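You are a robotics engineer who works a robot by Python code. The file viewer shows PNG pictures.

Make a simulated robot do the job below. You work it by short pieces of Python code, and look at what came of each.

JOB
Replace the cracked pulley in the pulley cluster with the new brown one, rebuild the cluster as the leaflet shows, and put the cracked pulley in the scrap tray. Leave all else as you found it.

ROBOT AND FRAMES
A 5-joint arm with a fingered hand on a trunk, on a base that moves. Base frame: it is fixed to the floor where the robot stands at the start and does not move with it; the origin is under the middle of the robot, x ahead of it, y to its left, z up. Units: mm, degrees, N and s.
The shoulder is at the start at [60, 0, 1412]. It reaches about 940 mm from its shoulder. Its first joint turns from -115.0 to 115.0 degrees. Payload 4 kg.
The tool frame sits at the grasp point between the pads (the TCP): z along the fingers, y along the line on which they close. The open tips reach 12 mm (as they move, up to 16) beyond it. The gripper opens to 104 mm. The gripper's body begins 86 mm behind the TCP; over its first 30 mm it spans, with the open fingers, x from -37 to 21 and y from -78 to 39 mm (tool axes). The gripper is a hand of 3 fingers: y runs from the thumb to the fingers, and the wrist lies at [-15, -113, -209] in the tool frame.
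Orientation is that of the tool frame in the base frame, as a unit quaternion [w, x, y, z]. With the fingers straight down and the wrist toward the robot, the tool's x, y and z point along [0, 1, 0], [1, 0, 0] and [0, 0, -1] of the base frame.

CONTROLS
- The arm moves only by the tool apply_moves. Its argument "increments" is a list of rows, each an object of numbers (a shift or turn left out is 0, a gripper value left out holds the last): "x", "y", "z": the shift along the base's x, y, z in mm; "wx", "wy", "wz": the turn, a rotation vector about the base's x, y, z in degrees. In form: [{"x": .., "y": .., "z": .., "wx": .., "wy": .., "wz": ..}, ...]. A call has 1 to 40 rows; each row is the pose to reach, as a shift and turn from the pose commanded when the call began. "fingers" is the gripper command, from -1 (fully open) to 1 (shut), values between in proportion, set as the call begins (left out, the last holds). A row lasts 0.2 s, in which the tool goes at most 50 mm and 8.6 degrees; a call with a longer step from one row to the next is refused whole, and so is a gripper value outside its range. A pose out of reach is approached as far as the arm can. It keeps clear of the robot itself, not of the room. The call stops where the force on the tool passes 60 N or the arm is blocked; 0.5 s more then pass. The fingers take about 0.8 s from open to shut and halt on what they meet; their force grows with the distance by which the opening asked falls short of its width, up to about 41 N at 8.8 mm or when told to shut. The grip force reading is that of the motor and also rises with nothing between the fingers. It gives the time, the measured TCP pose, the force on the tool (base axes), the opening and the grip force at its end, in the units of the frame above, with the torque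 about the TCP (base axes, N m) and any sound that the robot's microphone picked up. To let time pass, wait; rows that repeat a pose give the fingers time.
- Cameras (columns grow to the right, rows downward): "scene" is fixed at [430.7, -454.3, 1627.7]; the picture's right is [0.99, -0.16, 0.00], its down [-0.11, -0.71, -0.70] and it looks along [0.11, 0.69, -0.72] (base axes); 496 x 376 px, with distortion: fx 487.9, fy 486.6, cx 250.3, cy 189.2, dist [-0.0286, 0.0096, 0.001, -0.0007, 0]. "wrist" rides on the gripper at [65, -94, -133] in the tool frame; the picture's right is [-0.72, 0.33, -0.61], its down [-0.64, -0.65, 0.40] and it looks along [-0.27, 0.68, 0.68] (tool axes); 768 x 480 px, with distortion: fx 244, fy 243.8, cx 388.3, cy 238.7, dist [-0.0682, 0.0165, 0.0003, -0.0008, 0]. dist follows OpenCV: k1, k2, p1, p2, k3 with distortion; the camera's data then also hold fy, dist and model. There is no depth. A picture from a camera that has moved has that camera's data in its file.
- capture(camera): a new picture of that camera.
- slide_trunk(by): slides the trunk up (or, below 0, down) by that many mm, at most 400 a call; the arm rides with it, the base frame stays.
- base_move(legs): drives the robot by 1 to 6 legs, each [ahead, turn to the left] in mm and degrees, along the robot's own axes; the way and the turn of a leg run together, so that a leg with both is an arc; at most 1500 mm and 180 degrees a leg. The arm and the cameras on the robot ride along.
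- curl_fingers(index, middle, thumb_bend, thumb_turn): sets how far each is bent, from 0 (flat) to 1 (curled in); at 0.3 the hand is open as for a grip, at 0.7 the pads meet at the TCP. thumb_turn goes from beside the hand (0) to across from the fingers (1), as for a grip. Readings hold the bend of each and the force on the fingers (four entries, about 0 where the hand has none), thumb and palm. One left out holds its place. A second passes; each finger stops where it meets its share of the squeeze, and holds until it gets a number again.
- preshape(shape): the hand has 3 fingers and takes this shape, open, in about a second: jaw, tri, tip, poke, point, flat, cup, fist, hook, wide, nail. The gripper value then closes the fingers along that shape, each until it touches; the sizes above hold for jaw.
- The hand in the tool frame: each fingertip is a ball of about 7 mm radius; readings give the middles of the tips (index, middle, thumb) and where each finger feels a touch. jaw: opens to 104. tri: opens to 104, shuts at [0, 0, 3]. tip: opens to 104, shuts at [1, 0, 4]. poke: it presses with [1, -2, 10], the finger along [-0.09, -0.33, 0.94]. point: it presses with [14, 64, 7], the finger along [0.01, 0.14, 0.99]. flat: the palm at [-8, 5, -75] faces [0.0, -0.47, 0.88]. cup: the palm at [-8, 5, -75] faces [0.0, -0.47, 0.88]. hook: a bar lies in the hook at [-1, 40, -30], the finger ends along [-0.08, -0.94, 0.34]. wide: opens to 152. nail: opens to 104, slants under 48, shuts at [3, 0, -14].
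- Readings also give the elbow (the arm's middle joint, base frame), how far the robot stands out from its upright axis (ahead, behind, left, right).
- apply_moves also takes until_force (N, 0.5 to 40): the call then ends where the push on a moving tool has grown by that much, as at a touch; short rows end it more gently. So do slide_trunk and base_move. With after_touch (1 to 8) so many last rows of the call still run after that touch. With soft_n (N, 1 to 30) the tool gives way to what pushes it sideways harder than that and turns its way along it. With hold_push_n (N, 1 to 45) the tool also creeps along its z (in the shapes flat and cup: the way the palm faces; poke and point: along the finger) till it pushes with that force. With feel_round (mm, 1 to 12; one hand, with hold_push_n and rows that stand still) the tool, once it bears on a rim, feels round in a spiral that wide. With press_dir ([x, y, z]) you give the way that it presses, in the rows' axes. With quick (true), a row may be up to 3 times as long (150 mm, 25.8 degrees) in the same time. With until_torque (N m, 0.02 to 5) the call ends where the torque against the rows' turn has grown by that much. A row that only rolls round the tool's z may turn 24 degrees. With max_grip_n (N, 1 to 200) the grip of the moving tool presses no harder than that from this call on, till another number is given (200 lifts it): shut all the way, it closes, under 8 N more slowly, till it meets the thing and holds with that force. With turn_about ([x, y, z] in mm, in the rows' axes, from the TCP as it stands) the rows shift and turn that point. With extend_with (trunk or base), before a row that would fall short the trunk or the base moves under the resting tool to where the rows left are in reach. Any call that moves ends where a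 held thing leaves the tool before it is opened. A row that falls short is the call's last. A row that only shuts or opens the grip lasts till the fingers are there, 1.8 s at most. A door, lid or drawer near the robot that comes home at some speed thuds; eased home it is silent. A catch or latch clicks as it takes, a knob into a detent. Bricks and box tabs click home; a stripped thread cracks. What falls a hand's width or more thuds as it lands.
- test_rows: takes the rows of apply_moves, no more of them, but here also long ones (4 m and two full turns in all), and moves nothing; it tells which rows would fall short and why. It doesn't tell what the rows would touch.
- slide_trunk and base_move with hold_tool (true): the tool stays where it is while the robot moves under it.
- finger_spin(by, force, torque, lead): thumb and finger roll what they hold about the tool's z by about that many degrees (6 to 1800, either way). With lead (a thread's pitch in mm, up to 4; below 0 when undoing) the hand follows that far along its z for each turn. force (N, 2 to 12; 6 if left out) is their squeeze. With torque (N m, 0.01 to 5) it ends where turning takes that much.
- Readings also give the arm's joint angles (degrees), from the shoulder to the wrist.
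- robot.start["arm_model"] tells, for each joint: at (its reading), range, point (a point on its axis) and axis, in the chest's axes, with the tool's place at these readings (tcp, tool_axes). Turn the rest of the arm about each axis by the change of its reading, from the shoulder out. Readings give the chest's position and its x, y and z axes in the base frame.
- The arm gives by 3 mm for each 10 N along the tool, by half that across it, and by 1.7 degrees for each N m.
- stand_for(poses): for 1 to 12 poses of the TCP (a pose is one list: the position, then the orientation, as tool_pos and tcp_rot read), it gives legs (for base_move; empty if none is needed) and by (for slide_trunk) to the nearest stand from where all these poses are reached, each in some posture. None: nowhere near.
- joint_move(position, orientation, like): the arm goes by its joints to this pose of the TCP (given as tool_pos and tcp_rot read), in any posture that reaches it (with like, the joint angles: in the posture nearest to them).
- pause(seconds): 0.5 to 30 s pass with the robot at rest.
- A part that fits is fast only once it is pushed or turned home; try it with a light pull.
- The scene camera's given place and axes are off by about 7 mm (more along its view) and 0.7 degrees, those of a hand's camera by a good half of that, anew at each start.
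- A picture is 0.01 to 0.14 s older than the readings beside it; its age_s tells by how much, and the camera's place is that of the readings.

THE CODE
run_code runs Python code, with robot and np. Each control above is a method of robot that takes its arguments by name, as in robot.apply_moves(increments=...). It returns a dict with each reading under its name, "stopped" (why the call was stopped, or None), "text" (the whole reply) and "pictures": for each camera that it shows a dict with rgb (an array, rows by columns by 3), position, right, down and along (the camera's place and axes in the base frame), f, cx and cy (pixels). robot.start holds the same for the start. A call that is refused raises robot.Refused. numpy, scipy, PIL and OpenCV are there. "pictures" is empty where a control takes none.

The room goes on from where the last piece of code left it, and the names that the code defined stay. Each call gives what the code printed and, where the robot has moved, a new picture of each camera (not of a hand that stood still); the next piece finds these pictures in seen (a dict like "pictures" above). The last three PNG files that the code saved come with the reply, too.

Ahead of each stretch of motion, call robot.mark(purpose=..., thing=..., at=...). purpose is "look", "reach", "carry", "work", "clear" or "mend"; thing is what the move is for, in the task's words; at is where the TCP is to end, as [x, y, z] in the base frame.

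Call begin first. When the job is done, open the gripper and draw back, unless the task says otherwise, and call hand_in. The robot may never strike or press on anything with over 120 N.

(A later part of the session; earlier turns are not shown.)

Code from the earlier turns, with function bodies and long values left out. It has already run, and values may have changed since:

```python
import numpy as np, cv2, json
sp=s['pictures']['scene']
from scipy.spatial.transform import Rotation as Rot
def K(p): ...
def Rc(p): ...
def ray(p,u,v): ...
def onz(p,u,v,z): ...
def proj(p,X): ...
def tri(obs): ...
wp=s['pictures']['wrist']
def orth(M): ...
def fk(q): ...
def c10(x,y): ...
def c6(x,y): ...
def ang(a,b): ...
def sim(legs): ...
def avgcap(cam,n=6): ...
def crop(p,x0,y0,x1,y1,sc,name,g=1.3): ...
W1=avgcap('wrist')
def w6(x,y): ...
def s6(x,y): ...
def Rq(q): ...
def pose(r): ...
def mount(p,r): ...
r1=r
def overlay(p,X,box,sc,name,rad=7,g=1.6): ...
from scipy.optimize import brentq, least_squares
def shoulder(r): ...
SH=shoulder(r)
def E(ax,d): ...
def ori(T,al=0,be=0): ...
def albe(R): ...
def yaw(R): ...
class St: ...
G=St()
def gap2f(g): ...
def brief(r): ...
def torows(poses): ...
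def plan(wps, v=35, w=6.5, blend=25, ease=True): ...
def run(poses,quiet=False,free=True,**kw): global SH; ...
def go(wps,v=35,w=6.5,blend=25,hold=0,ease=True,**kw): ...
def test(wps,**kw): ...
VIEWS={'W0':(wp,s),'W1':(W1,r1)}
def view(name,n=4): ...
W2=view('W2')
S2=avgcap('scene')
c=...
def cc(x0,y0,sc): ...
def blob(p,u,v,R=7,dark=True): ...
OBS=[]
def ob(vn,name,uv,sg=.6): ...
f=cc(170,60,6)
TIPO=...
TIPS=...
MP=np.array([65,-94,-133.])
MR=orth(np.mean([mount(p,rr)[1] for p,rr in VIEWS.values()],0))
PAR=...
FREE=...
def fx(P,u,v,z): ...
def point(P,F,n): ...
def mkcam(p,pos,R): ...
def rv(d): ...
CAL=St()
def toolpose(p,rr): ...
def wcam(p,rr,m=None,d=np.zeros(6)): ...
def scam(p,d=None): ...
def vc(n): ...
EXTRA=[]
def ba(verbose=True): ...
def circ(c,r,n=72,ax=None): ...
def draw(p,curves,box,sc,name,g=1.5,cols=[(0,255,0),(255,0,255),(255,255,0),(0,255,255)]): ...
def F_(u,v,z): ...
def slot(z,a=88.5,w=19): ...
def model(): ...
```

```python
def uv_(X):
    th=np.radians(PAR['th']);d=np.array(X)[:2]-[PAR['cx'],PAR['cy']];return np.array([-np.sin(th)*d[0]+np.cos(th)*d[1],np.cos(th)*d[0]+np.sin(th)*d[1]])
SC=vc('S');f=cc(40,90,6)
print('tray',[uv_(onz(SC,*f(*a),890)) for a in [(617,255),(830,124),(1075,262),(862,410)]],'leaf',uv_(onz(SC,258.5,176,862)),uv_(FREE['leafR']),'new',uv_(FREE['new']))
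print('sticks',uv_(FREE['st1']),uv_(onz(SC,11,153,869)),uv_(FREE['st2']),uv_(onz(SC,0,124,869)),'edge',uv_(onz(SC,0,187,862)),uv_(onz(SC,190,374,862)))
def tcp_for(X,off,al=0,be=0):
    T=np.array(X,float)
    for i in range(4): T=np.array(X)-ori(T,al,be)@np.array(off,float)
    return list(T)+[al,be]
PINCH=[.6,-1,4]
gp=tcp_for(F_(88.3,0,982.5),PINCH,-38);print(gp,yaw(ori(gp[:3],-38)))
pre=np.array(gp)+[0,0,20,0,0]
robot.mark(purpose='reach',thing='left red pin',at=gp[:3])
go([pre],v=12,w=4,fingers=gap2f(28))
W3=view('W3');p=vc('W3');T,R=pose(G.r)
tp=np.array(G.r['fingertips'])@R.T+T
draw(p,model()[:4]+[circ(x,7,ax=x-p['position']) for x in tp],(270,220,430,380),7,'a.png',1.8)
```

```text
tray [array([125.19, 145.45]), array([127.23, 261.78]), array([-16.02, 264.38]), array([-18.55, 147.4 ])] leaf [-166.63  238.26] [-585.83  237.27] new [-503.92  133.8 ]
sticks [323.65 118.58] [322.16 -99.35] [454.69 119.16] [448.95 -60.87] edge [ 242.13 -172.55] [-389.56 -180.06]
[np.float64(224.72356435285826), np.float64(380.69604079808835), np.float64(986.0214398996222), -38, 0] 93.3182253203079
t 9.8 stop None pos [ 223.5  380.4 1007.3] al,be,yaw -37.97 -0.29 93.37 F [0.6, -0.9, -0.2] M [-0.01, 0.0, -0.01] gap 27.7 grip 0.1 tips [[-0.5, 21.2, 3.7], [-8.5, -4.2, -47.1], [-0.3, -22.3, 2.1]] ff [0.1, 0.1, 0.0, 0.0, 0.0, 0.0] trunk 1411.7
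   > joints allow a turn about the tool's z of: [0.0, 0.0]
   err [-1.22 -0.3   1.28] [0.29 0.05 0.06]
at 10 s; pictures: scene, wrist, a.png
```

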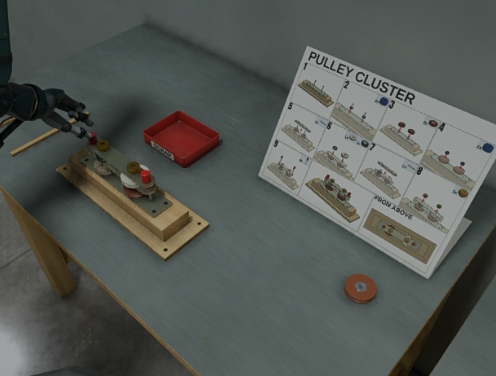

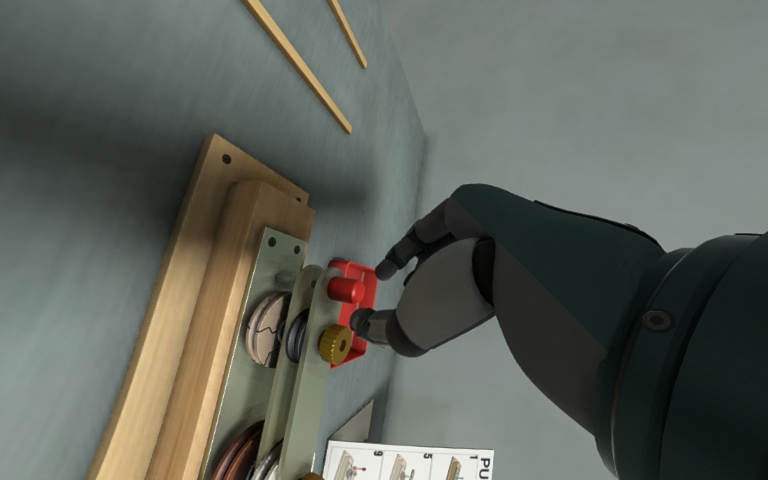

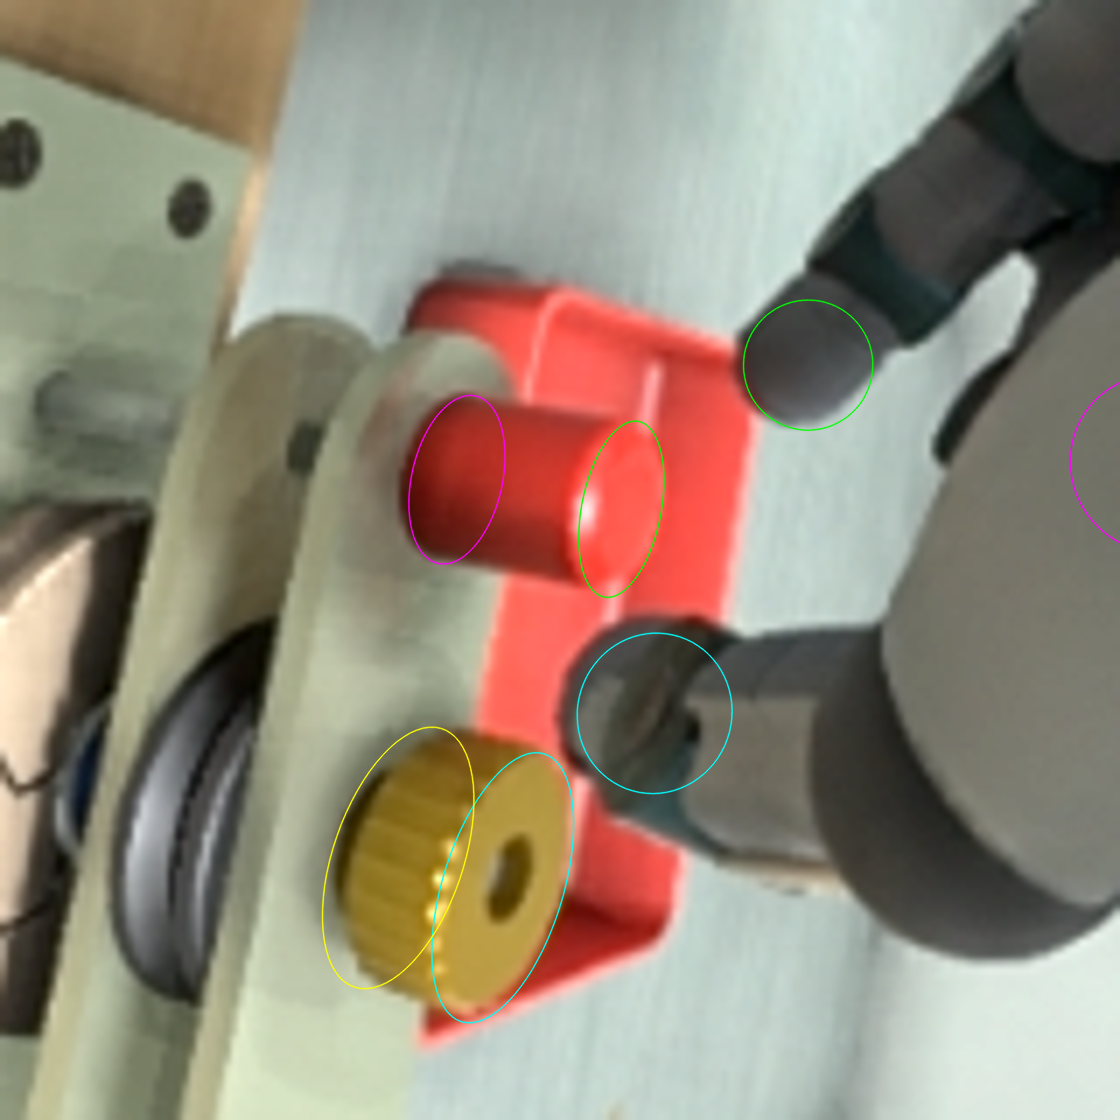

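```python
def run(poses,quiet=False,free=True,**kw):
    r=robot.apply_moves(increments=torows(poses),**kw);G.r=r;T,R=pose(r)
    if 'wrist' in r['pictures']: T,R=toolpose(r['pictures']['wrist'],r)
    G.Tm,G.Rm=T,R
    Tc,Rc_=poses[-1]
    if r['stopped'] or 'hold_push_n' in kw or 'soft_n' in kw or np.linalg.norm(T-Tc)>6: G.T,G.R=T,R
    elif free:
        G.T=Tc+.3*(T-Tc);G.R=Rot.from_rotvec(.3*Rot.from_matrix(R@Rc_.T).as_rotvec()).as_matrix()@Rc_
    else: G.T,G.R=Tc.copy(),Rc_.copy()
    G.log.append((Tc.copy(),Rc_.copy(),{k:v for k,v in r.items() if k!='pictures'}))
    global SH
    SH=shoulder(r)
    if not quiet: brief(r);print('   best',T,'err',T-Tc,Rot.from_matrix(R@Rc_.T).as_rotvec(degrees=True))
    return r
def grip(g=None,n=3,**kw):
    return run([(G.T.copy(),G.R.copy())]*n,free=False,fingers=1. if g is None else gap2f(g),**kw)
print(toolpose(W3,G.r)[0],G.T)
PINCH=[0,-.5,3.3]
gp=tcp_for(F_(88.3,0,982.5),PINCH,-38)
r=go([gp],v=7,until_force=6)
if not r['stopped']: r=grip(n=1,max_grip_n=18)
W4=view('W4');p=vc('W4');T,R=G.Tm,G.Rm
tp=np.array(G.r['fingertips'])@R.T+T
draw(p,model()[:4]+[circ(x,7,ax=x-p['position']) for x in tp],(270,220,430,380),7,'a.png',1.8)
```

```text
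[ 223.41  380.56 1006.79] [ 224.11  380.55 1006.66]
t 11.4 stop None pos [224.6 380.7 984.5] al,be,yaw -38.18 -0.18 93.34 F [-0.1, 1.1, 1.2] M [-0.03, 0.0, 0.0] gap 28.1 grip 0.0 tips [[-0.5, 21.2, 3.7], [-8.5, -4.2, -47.1], [-0.3, -22.3, 2.1]] ff [0.0, 0.1, 0.1, 0.0, 0.0, 0.0] trunk 1411.7
   > joints allow a turn about the tool's z of: [0.0, 0.0]
   best [224.6 380.7 984.5] err [-0.11  0.5  -0.6 ] [ 0.19 -0.17  0.06]
t 12.9 stop None pos [224.6 381.1 984.6] al,be,yaw -37.97 -0.29 93.37 F [0.8, 0.1, 0.2] M [0.03, -0.02, 0.02] gap 11.2 grip 17.9 tips [[1.2, 11.5, 3.5], [-9.7, -2.8, -52.5], [-0.1, -15.1, 3.5]] ff [17.2, 0.0, 0.1, 0.1, 16.0, 0.0] trunk 1411.3
   > mean force: [-0.03, 0.54, 0.38]
   > touch: [[1.1, 7.2, 3.7], -, [-0.4, -10.6, 2.9]]
   > joints allow a turn about the tool's z of: [0.0, 0.0]
   best [224.6 381.1 984.6] err [-0.08  0.75 -0.32] [0.23 0.1  0.08]
at 13 s; pictures: scene, wrist, a.png
```

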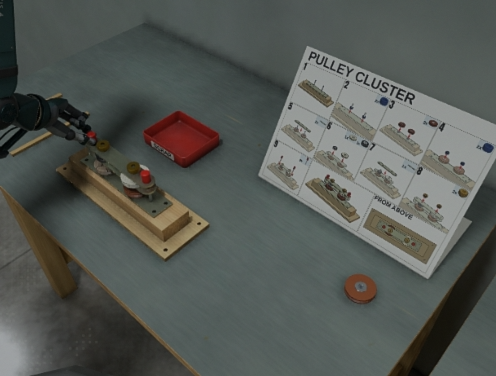

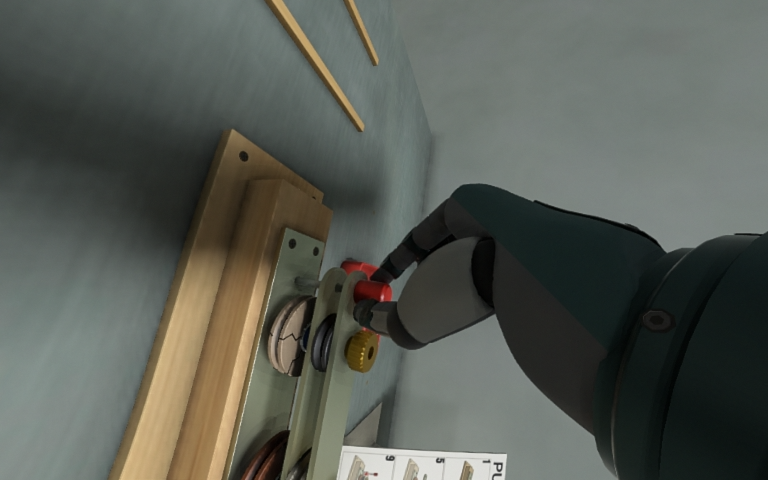

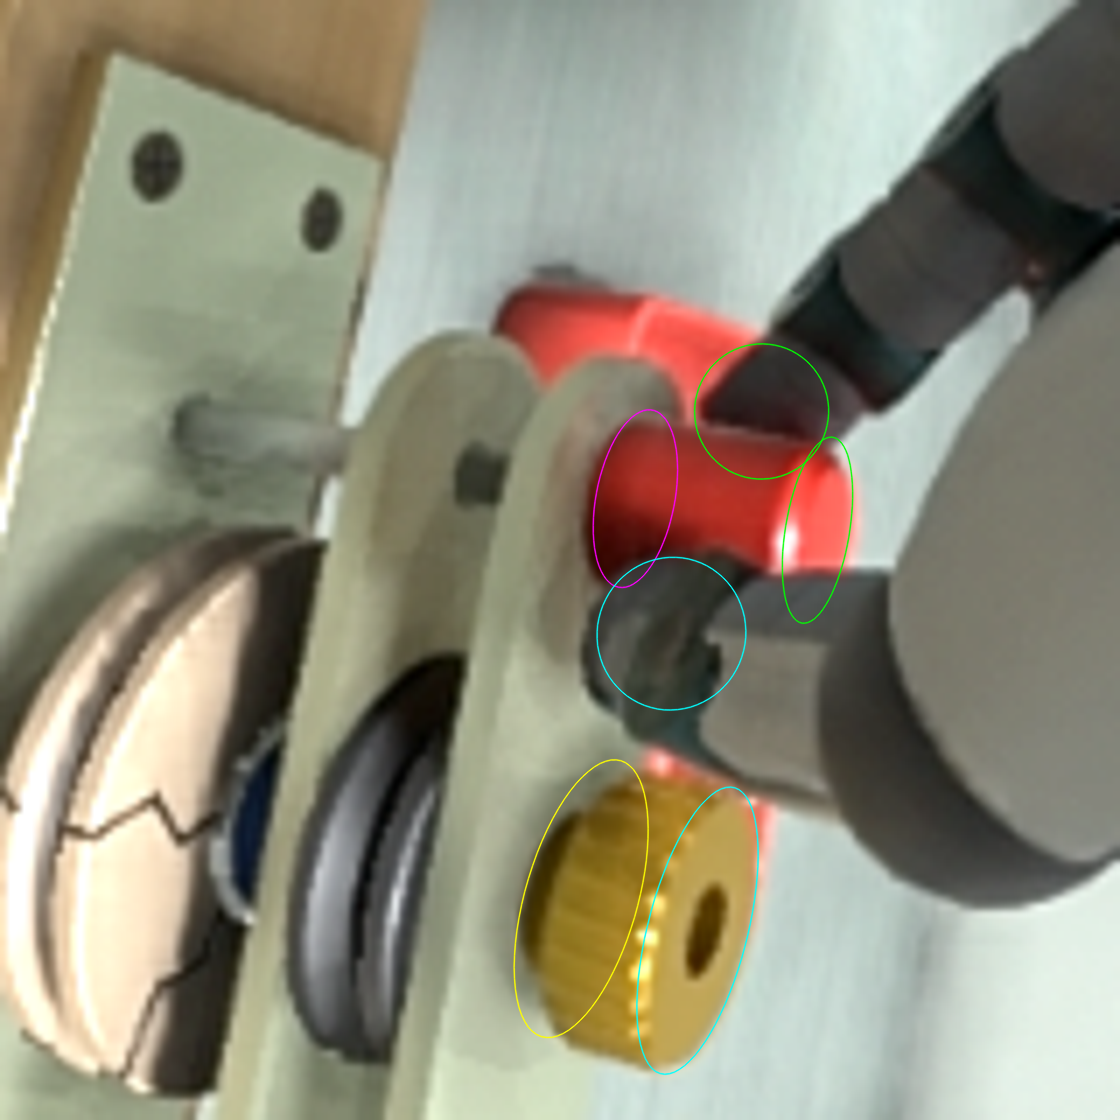

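```python
GPIN=np.array(gp);
robot.mark(purpose='work',thing='left red pin',at=[gp[0],gp[1],gp[2]+78])
print(test([GPIN+[0,0,78,0,0]]))
r=go([GPIN+[0,0,78,0,0]],v=6,until_force=14,free=False)
W5=view('W5');p=vc('W5')
draw(p,model()[:4],(220,200,430,380),6,'a.png',1.8)
```

```text
every row is in reach
fingertips at the last pose, as now bent (base frame): [[226.0, 391.0, 1059.0], [199.0, 376.0, 1110.0], [227.0, 365.0, 1060.0]]
t 16.7 stop None pos [ 225.8  379.8 1062.3] al,be,yaw -38.17 0.04 93.26 F [0.4, -0.2, 0.6] M [-0.03, -0.02, -0.02] gap 8.7 grip 18.0 tips [[0.9, 9.8, 3.7], [-9.2, -1.6, -58.6], [3.4, -12.2, 1.7]] ff [15.9, 0.0, 0.0, 0.1, 16.0, 0.0] trunk 1411.3
   > touch: [[0.6, 8.0, 4.2], -, [2.2, -9.1, 2.1]]
   > joints allow a turn about the tool's z of: [0.0, 0.0]
   > heard: pop
   best [ 225.8  379.8 1062.3] err [ 1.09 -0.4  -0.8 ] [-0.03 -0.18 -0.03]
at 17 s; pictures: scene, wrist, a.png
```

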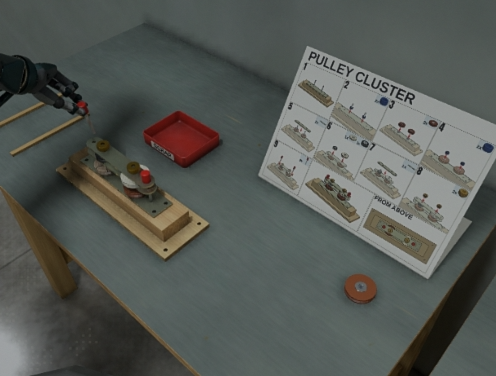

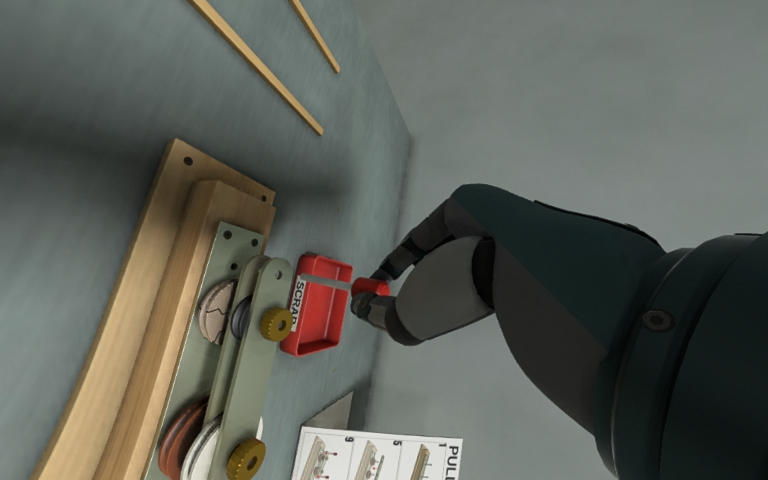

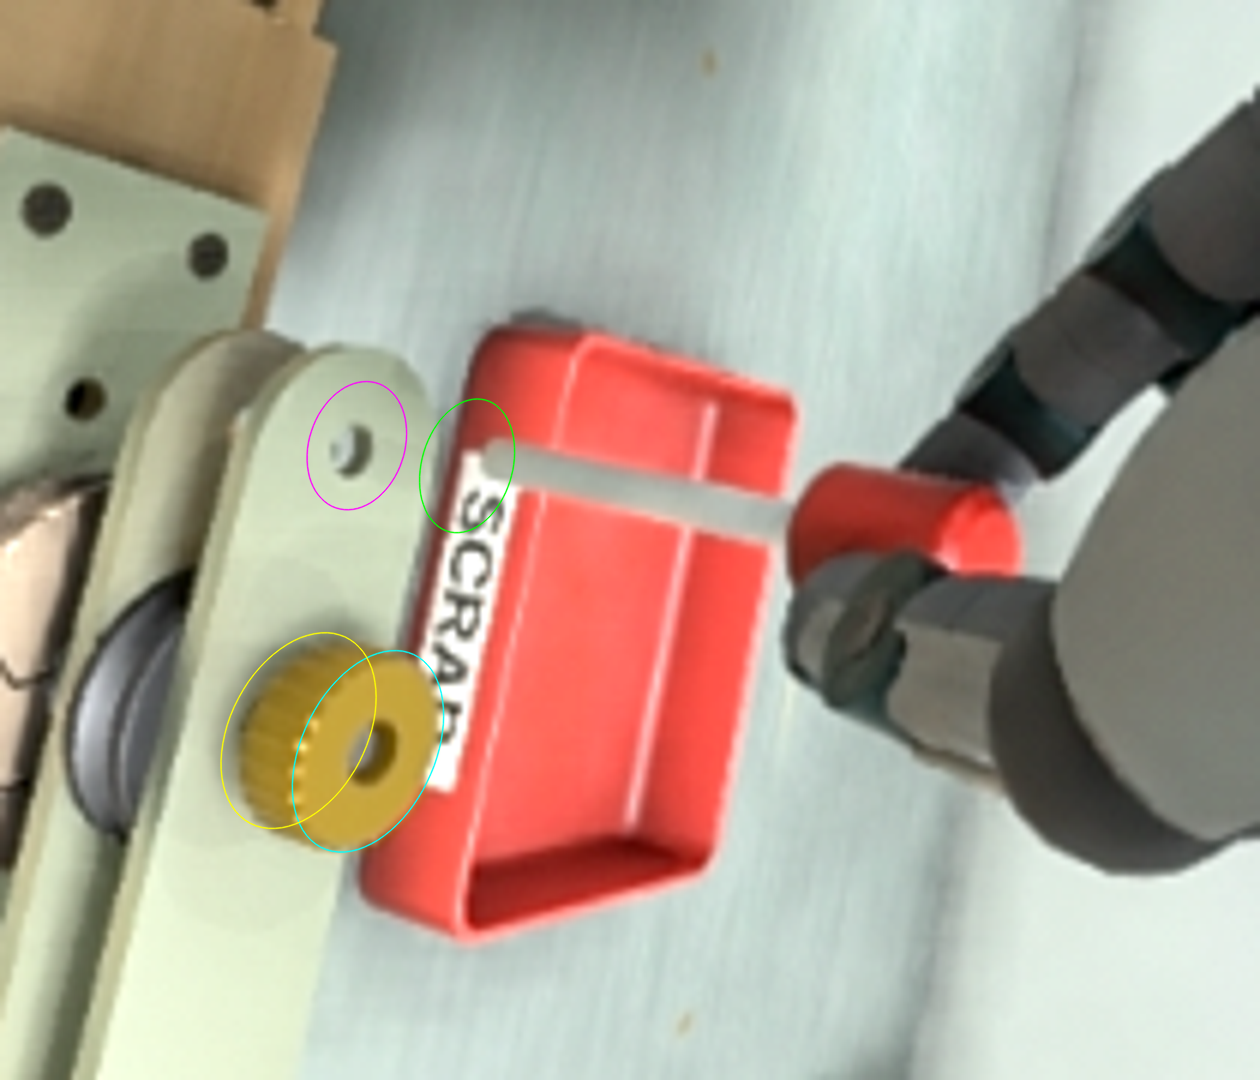

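```python
S5=avgcap('scene',8)
crop(S5,55,80,125,160,14,'a.png',1.7)
crop(W5,280,255,410,335,10,'b.png',1.5)
```

```text
at 17 s; pictures: a.png, b.png
```

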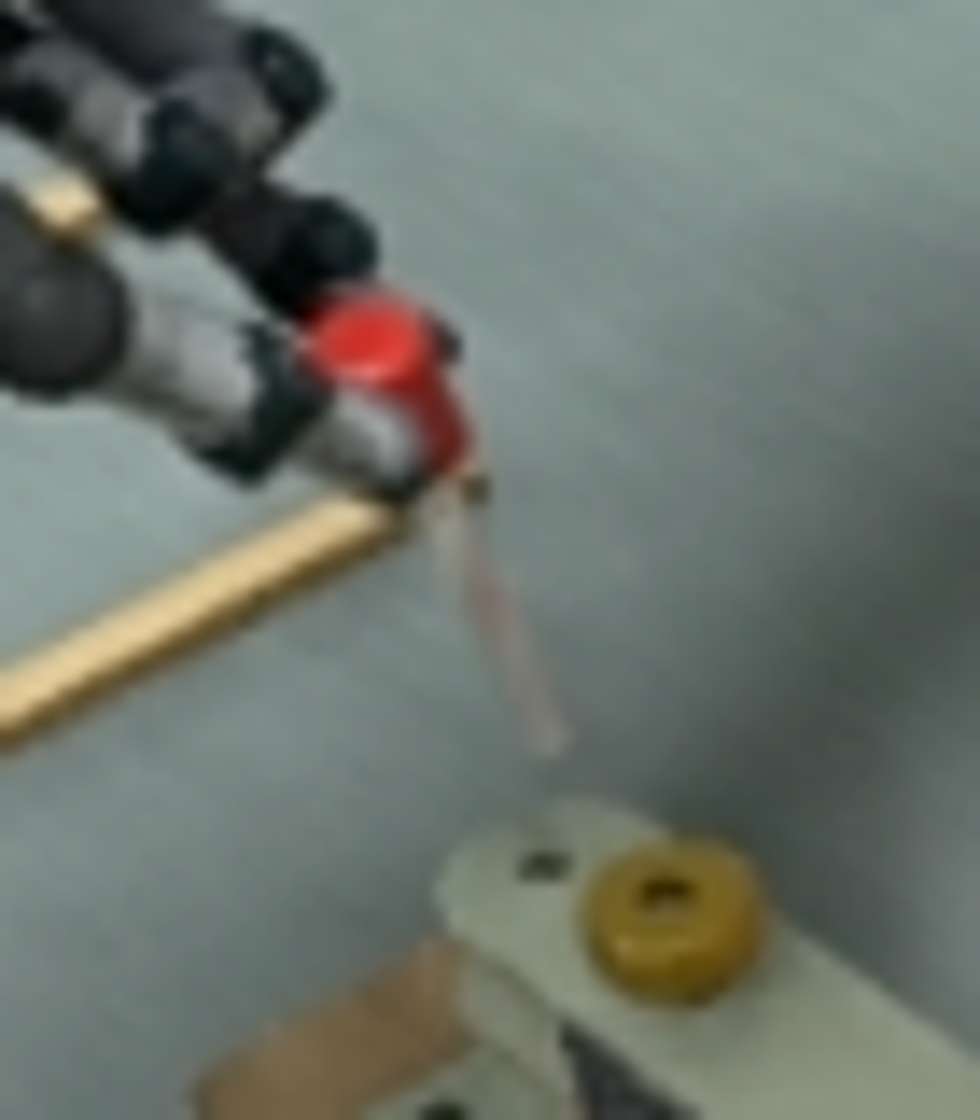

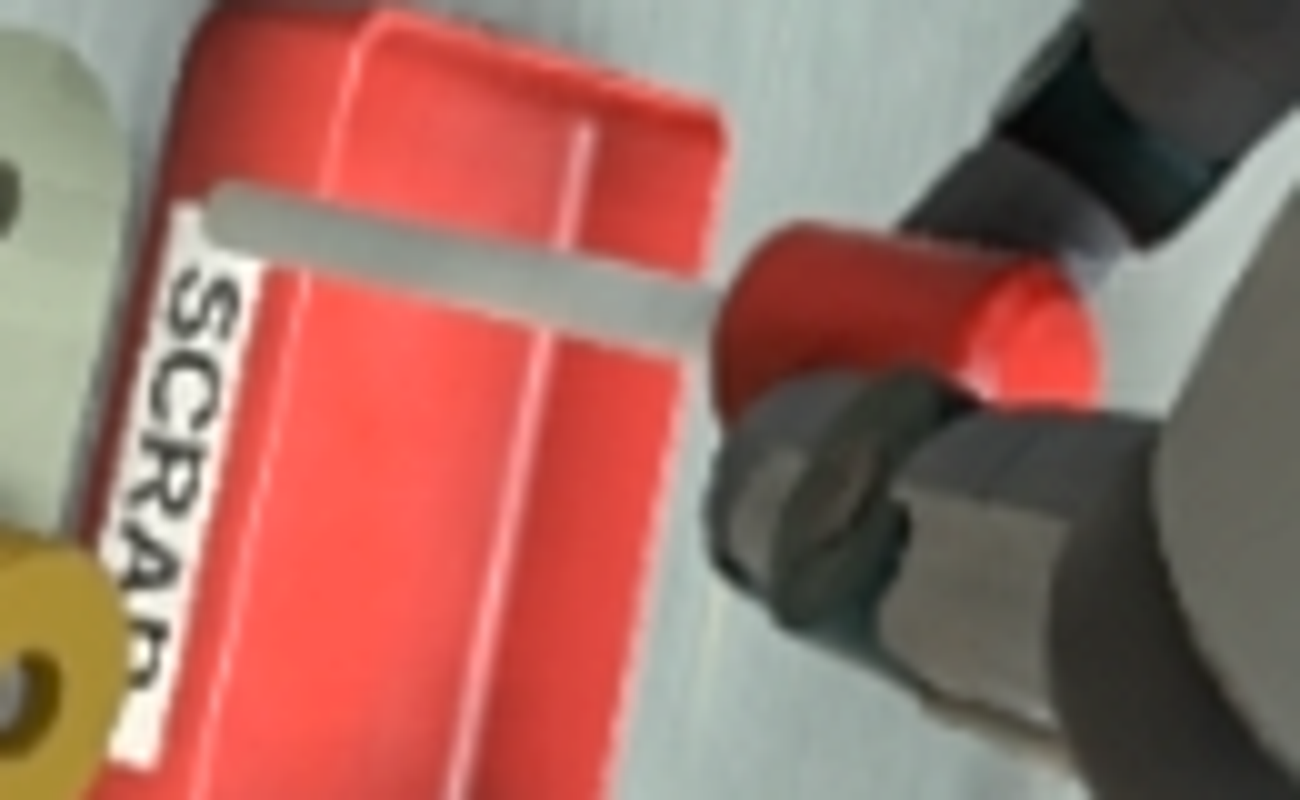

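```python
def autoobs(vn,names=('ps++','ps+-','ps-+','ps--','bs+-','bs--','bs-+','bs++'),verbose=True):
    p=vc(vn);g=p['rgb'].astype(float).mean(2);got=[]
    for n_ in names:
        X=point(PAR,FREE,n_);Xc=Rc(p)@(X-p['position'])
        if Xc[2]<30 or np.hypot(*Xc[:2])/Xc[2]>2: continue
        c=proj(p,circ(X,3.7 if n_[0]=='p' else 4.2,24));u,v=proj(p,X)[0];R_=int(np.ceil(np.linalg.norm(c-[u,v],axis=1).max()+2.5))
        if not(R_+3<u<765-R_ and R_+3<v<477-R_): continue
        ring=proj(p,circ(X,6.5,24));rg=cv2.remap(g.astype(np.float32),ring[:,:1].astype(np.float32),ring[:,1:].astype(np.float32),cv2.INTER_LINEAR)
        ctr=g[int(round(v)),int(round(u))]
        if ctr>.62*np.median(rg) or rg.min()<.62*np.median(rg): continue
        try: b=blob(p,u,v,R_)
        except Exception: continue
        if np.hypot(b[0]-u,b[1]-v)<3: 
            OBS[:]=[o for o in OBS if not(o[0]==vn and o[1]==n_)];ob(vn,n_,b,.35);got.append((n_,round(b[0]-u,1),round(b[1]-v,1)))
    if verbose: print(vn,got)
for v_ in('W3','W4','W5'): autoobs(v_)
ob('W5','nut+',cc(220,200,6)(372,752),.5);ob('W5','spot',cc(220,200,6)(708,62),.6)
ob('W3','nut+',cc(270,220,7)(508,878),.5);ob('W4','nut+',cc(270,220,7)(706,930),.5)
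ba()
p=vc('W5');SC=vc('S');f=cc(55,80,14);g_=cc(280,255,10)
tip,e1=tri([(p,*g_(225,217)),(SC,*f(552,742))]);top,e2=tri([(p,*g_(1040,370)),(SC,*f(366,338))])
T,R=toolpose(W5,G.r);d=(tip-top)/np.linalg.norm(tip-top)
print(tip,top,e1,e2,np.linalg.norm(tip-top),d,'tool:',R.T@(tip-T),R.T@(top-T),R.T@d)
print('hole',tri([(p,*cc(220,200,6)(352,450)),(SC,*f(541,866))]),onz(p,*cc(220,200,6)(352,450),971),uv_(onz(p,*cc(220,200,6)(352,450),971)),uv_(onz(p,*cc(220,200,6)(85,398),PAR['zp'])))
```

```text
W3 [('ps++', np.float64(-0.1), np.float64(-0.9)), ('ps+-', np.float64(-0.2), np.float64(-1.3)), ('bs+-', np.float64(-0.4), np.float64(-1.3))]
W4 [('ps++', np.float64(0.2), np.float64(0.2)), ('ps+-', np.float64(0.2), np.float64(0.2)), ('bs+-', np.float64(-0.2), np.float64(0.1))]
W5 [('ps++', np.float64(-0.1), np.float64(0.5)), ('ps+-', np.float64(0.0), np.float64(0.4)), ('bs+-', np.float64(-0.3), np.float64(0.8)), ('bs++', np.float64(-0.5), np.float64(0.2))]
  big S pc-+ [ 0.08 -1.14]
  tip [0.08 1.38]
  tip [ 0.12 -0.47]
  tip [ 0.09 -0.34]
  tipS [0.24 0.39]
  tipS [ 0.25 -0.38]
cost 19.570769520930362 200
{'cx': (281.3, 0.7), 'cy': (310.5, 0.8), 'th': (38.3, 0.2), 'bs_a': (175.2, 0.7), 'bs_b': (44.9, 0.2), 'bc_a': (190.0, 0.8), 'bc_b': (59.7, 0.4), 'zb': (872.3, 1.2), 'kc_a': (159.6, 0.7), 'kc_b': (34.5, 0.3), 'zk': (908.3, 1.2), 'ps_a': (115.1, 0.5), 'ps_b': (15.0, 0.1), 'pc_a': (124.9, 0.6), 'pc_b': (25.0, 0.3), 'zp': (914.3, 1.1), 'nut_a': (49.9, 0.3), 'znut': (986.7, 0.9), 'pin_a': (88.5, 0.5), 'zpin': (991.9, 1.0), 'zt': (861.2, 1.5)}
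{'spot': array([315.66, 622.86, 861.18]), 'new': array([698.12,  -2.68, 876.9 ]), 'leafR': array([829.97,  -2.97, 866.99]), 'leafT': array([ 687.01,  418.71, 1126.99]), 'st1': array([174.04, 637.99, 869.03]), 'st2': array([ 93.32, 741.37, 869.03])}
m [-2.45  5.49 -0.41 -0.08 -0.01 -0.01] [0.72 0.96 0.94 0.2  0.14 0.14] s [-4.61 -2.36 -1.8  -0.34  0.04 -0.6 ]
{'W0': array([-0.01, -0.03, -0.02, -0.01,  0.01, -0.  ]), 'W1': array([ 0.29,  0.33, -0.23, -0.02,  0.01,  0.08]), 'W2': array([-0.26, -0.18,  0.28, -0.06,  0.06,  0.02]), 'W3': array([ 0.71, -0.28,  0.01, -0.01, -0.06, -0.02]), 'W4': array([-0.1 ,  0.17, -0.24,  0.03,  0.01, -0.02]), 'W5': array([-0.39,  0.03,  0.19,  0.07,  0.04, -0.03])}
[232.42 386.63 988.99] [ 225.24  379.88 1067.93] [0.1, 0.1] [0.0, 0.0] 79.55631596032907 [ 0.09  0.08 -0.99] tool: [40.24  7.41 62.17] [-2.46  0.84 -4.62] [0.54 0.08 0.84]
hole (array([227.01, 379.87, 971.09]), [0.3, 0.3]) [226.85 379.66 971.  ] [88.04  0.06] [88.41 -0.19]
at 17 s; pictures: none, as the robot has not moved
```

```python
ZT=862.
head=np.array([2.9,1.6,3.8])
tg=np.array(tcp_for(F_(-330,-70,ZT+10),head,51.5));print(tg,yaw(ori(tg[:3],51.5)),ori(tg[:3],51.5)@[.54,.08,.84])
wps=[list(F_(30,-15,1072))+[-15,0],list(F_(-200,-50,1040))+[25,0],tg+[0,0,60,0,0],tg+[0,0,14,0,0]]
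print(test(wps,blend=60))
robot.mark(purpose='carry',thing='left red pin',at=tg[:3].tolist())
r=go(wps,blend=60)
W6=view('W6');S6=avgcap('scene')
crop(W6,240,200,440,380,6,'a.png');crop(S6,140,230,300,376,6,'b.png')
```

```text
[425.77   6.88 872.1   51.5    0.  ] -58.49676393604582 [ 0.89  0.45 -0.1 ]
every row is in reach
fingertips at the last pose, as now bent (base frame): [[434.0, 0.0, 884.0], [381.0, -19.0, 915.0], [423.0, 19.0, 887.0]]
t 23.2 stop None pos [425.    6.9 884.5] al,be,yaw 51.49 0.04 -58.55 F [0.8, 0.3, -0.5] M [0.0, -0.02, 0.01] gap 9.3 grip 18.2 tips [[0.9, 9.8, 3.7], [-9.2, -1.6, -58.6], [1.3, -12.7, 1.7]] ff [16.7, 0.0, 0.1, 0.0, 16.7, 0.1] trunk 1411.4
   > touch: [[0.3, 8.0, 4.1], -, [1.0, -9.7, 2.5]]
   > joints allow a turn about the tool's z of: [0.0, 0.0]
   best [425.    6.9 884.5] err [-0.77  0.02 -1.6 ] [ 0.03  0.03 -0.05]
at 23 s; pictures: scene, wrist, a.png, b.png
```

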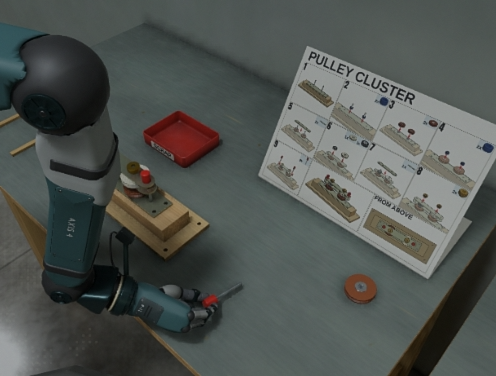

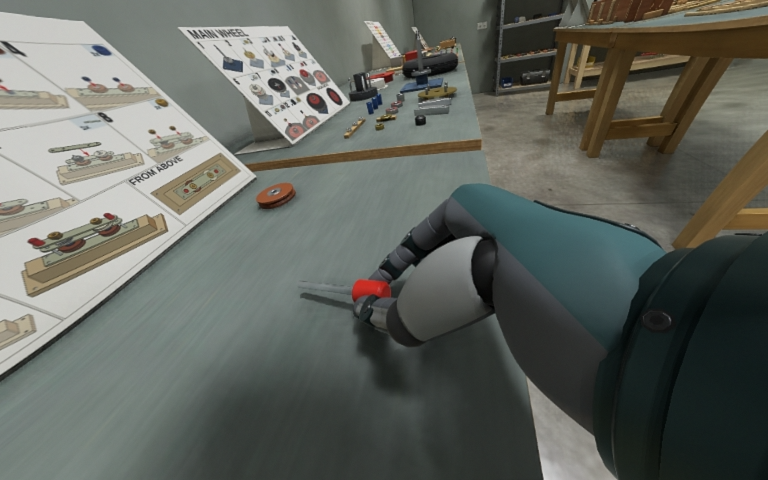

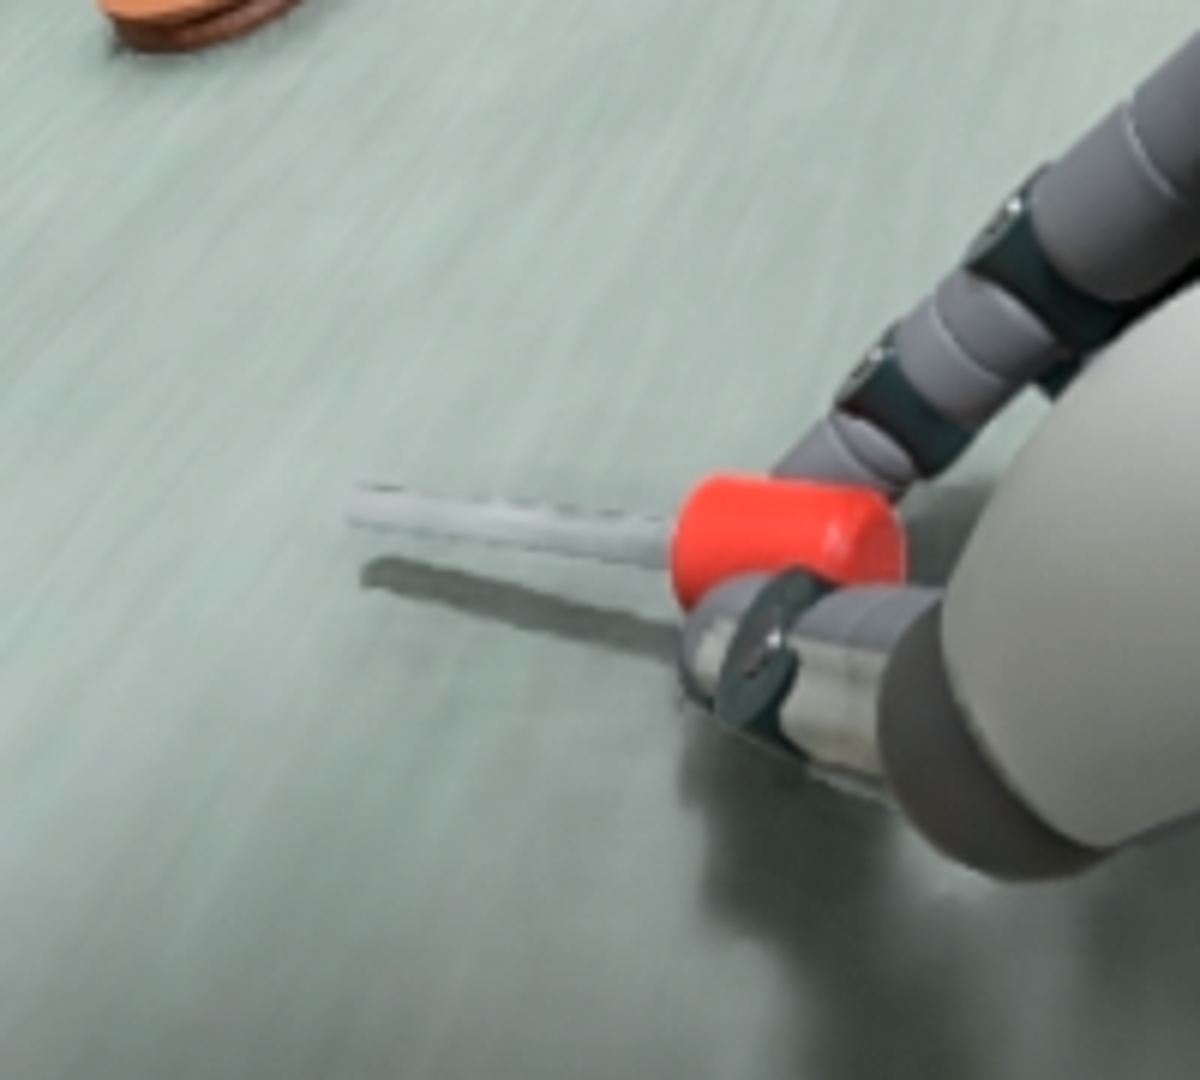

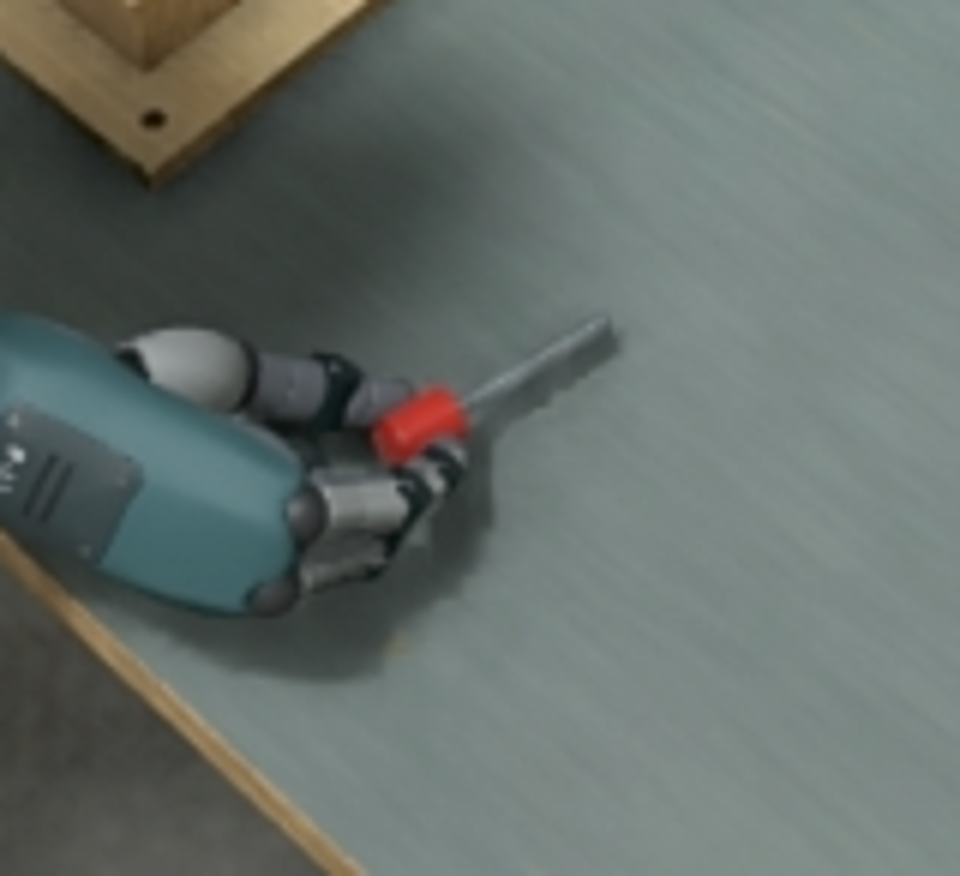

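```python
def down(d,f=3,step=2.5,**kw):
    n=int(np.ceil(d/step));al,be=albe(G.R)
    ps=[(G.T-[0,0,d*(i+1)/n],ori(G.T-[0,0,d*(i+1)/n],al,be)) for i in range(n)]
    return run(ps,free=False,until_force=f,**kw)
r=down(18,2.5,2)
W7=view('W7');crop(W7,240,200,440,380,6,'a.png')
crop(W6,0,0,270,330,4,'b.png',1.1)
```

```text
t 25.6 stop stopped in row 9: the force on the tool changed by as much as was asked; the commanded pose now lies on the row's line, as far along as the tool got pos [425.9   7.2 869.6] al,be,yaw 51.45 -0.11 -58.49 F [0.5, 0.0, 0.7] M [0.02, -0.02, 0.0] gap 9.5 grip 18.3 tips [[0.8, 9.0, 3.5], [-9.2, -1.6, -58.6], [1.3, -12.7, 1.7]] ff [17.2, 0.0, 0.0, 0.1, 17.2, 0.1] trunk 1411.3
   > touch: [[1.1, 7.4, 4.1], -, [1.2, -9.9, 2.1]]
   > joints allow a turn about the tool's z of: [0.0, 0.0]
   > stopped in row 9: the force on the tool changed by as much as was asked; the commanded pose now lies on the row's line, as far along as the tool got
   best [425.9   7.2 869.6] err [0.36 0.32 1.98] [-0.13 -0.02  0.01]
at 26 s; pictures: scene, wrist, a.png, b.png
```

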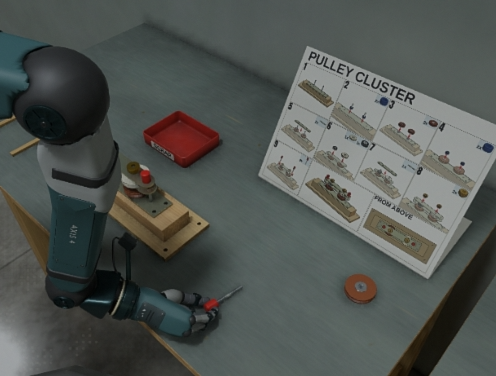

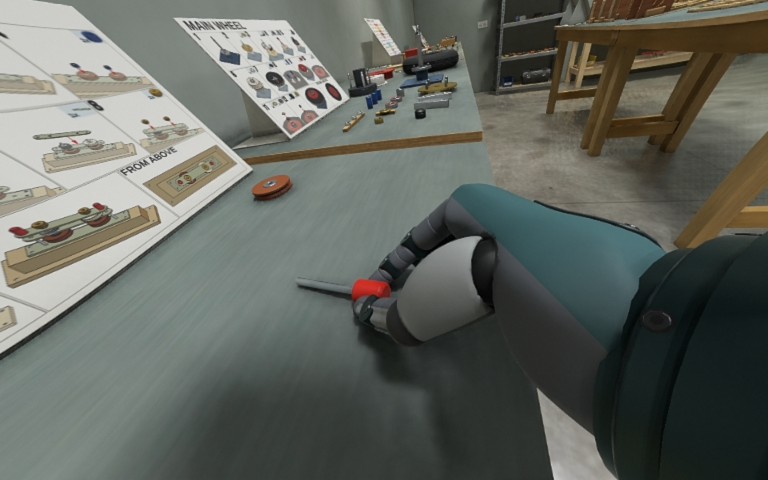

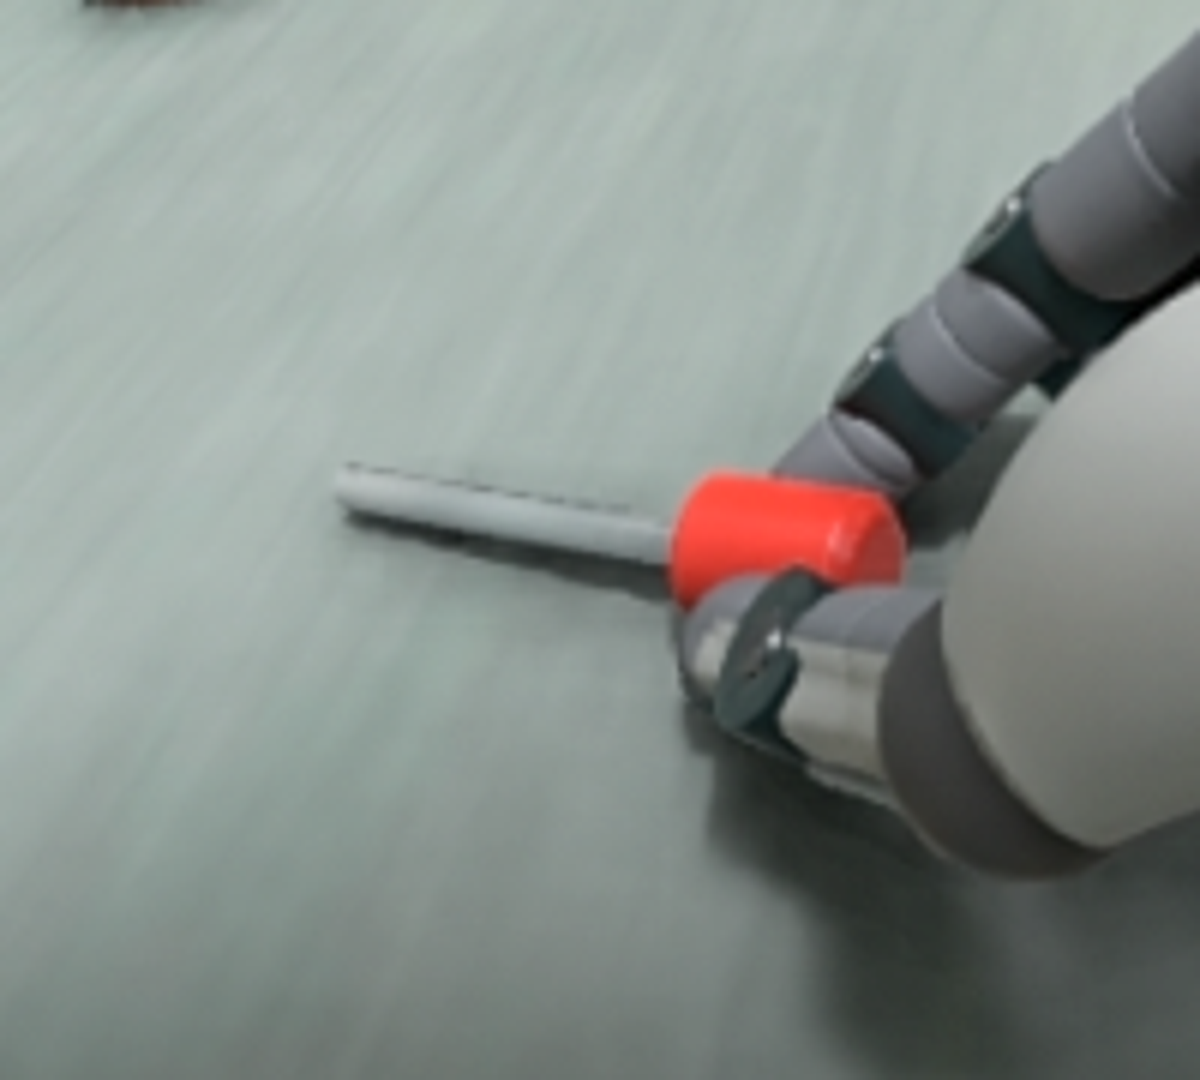

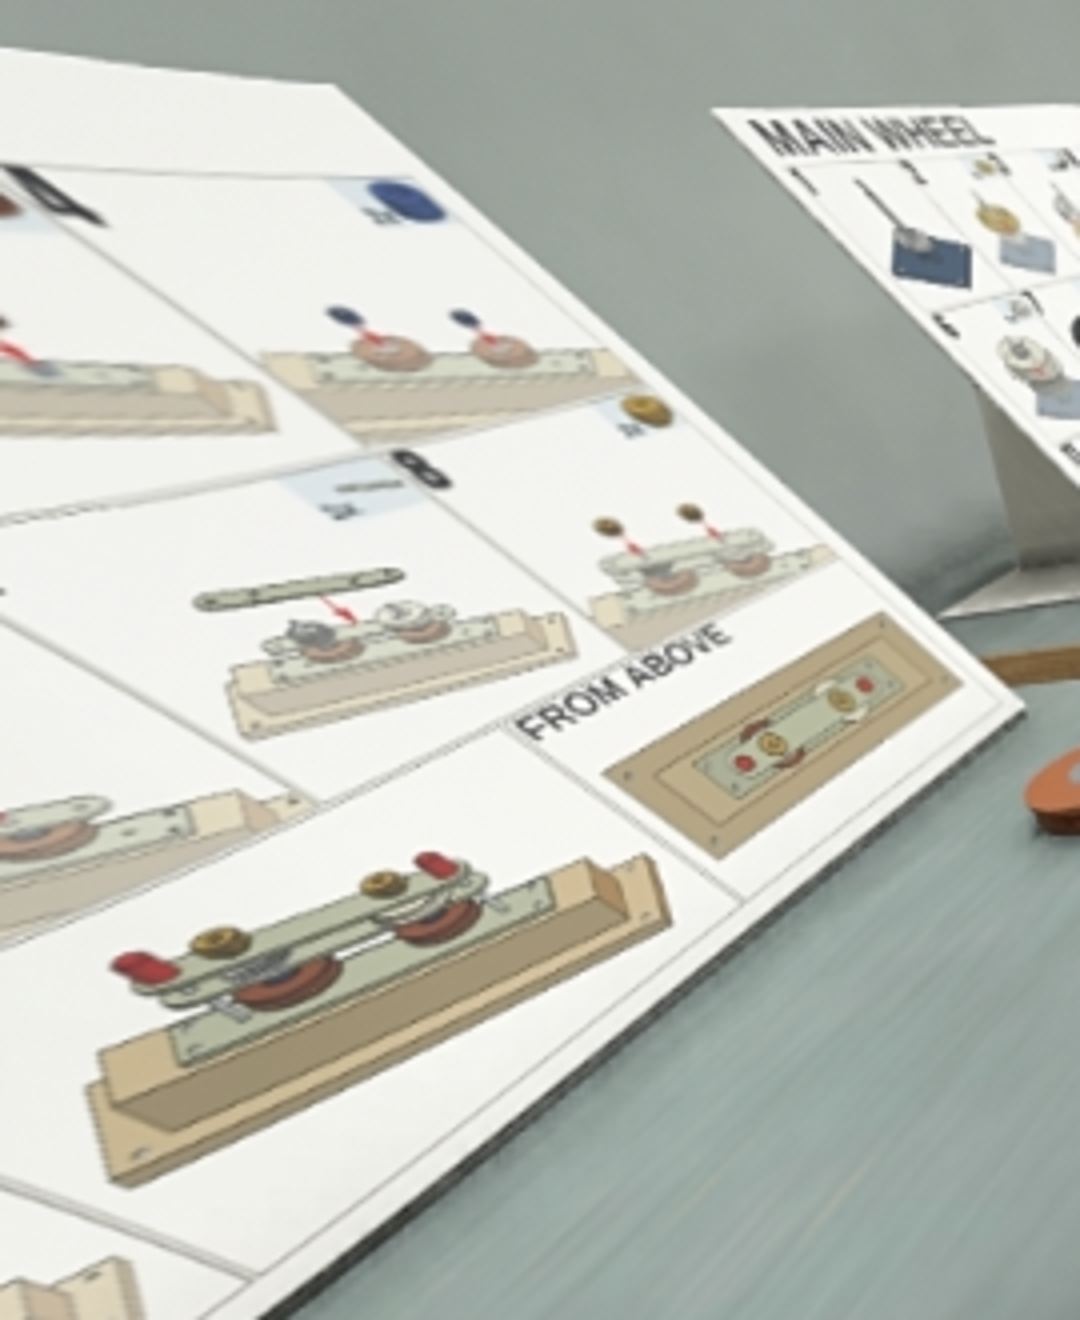

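```python
PLACE={'pinL':(G.T.copy(),G.R.copy())}
robot.mark(purpose='clear',thing='left red pin',at=(G.T+[0,0,50]).tolist())
r=grip(28,n=1)
W8=view('W8');crop(W8,240,200,440,380,6,'a.png')
gp=np.array(tcp_for(F_(-88.3,0,982.5),PINCH,-41))
robot.mark(purpose='reach',thing='right red pin',at=gp[:3].tolist())
wps=[list(G.T+[0,0,70])+[51.5,0],list(F_(-180,-20,1030))+[0,0],gp+[0,0,45,0,0],gp+[0,0,20,0,0]]
r=go(wps,blend=50)
W9=view('W9');autoobs('W9');p=vc('W9');T,R=G.Tm,G.Rm
tp=np.array(G.r['fingertips'])@R.T+T
draw(p,[circ(F_(-88.3,0,992),9),circ(F_(-88.3,0,971),9),circ(F_(-50,0,986.6),12.5)]+[circ(x,7,ax=x-p['position']) for x in tp],(270,200,430,360),7,'b.png',1.5)
```

```text
t 27.4 stop None pos [425.7   7.1 869.6] al,be,yaw 51.23 0.06 -58.45 F [0.6, 0.4, 1.5] M [0.02, -0.02, -0.02] gap 22.5 grip 1.3 tips [[0.3, 17.4, 2.7], [-8.6, -3.4, -55.0], [1.2, -15.9, 2.0]] ff [1.6, 0.0, 0.1, 0.0, 0.7, 0.0] trunk 1411.4
   > mean force: [-0.33, -0.01, 1.45]
   > touch: [[-5.1, 16.7, 10.5], -, [-5.5, -18.1, 10.9]]
   > joints allow a turn about the tool's z of: [0.0, 0.0]
   best [425.7   7.1 869.6] err [-0.2 -0.1  0. ] [0.03 0.27 0.05]
t 33.7 stop None pos [ 335.9  241.4 1005.2] al,be,yaw -41.06 0.15 70.01 F [-0.3, 0.6, -0.4] M [0.0, 0.0, -0.01] gap 31.6 grip 0.1 tips [[0.9, 22.1, 3.5], [-9.0, -4.4, -47.1], [0.2, -21.9, 2.8]] ff [0.1, 0.0, 0.0, 0.0, 0.1, 0.0] trunk 1411.3
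   > joints allow a turn about the tool's z of: [0.0, 0.0]
   best [ 335.9  241.4 1005.2] err [ 1.78 -0.96  0.21] [-0.16 -0.    0.01]
W9 [('ps-+', np.float64(0.7), np.float64(0.6)), ('ps--', np.float64(0.8), np.float64(0.6)), ('bs--', np.float64(1.0), np.float64(-0.0))]
at 34 s; pictures: scene, wrist, a.png, b.png
```

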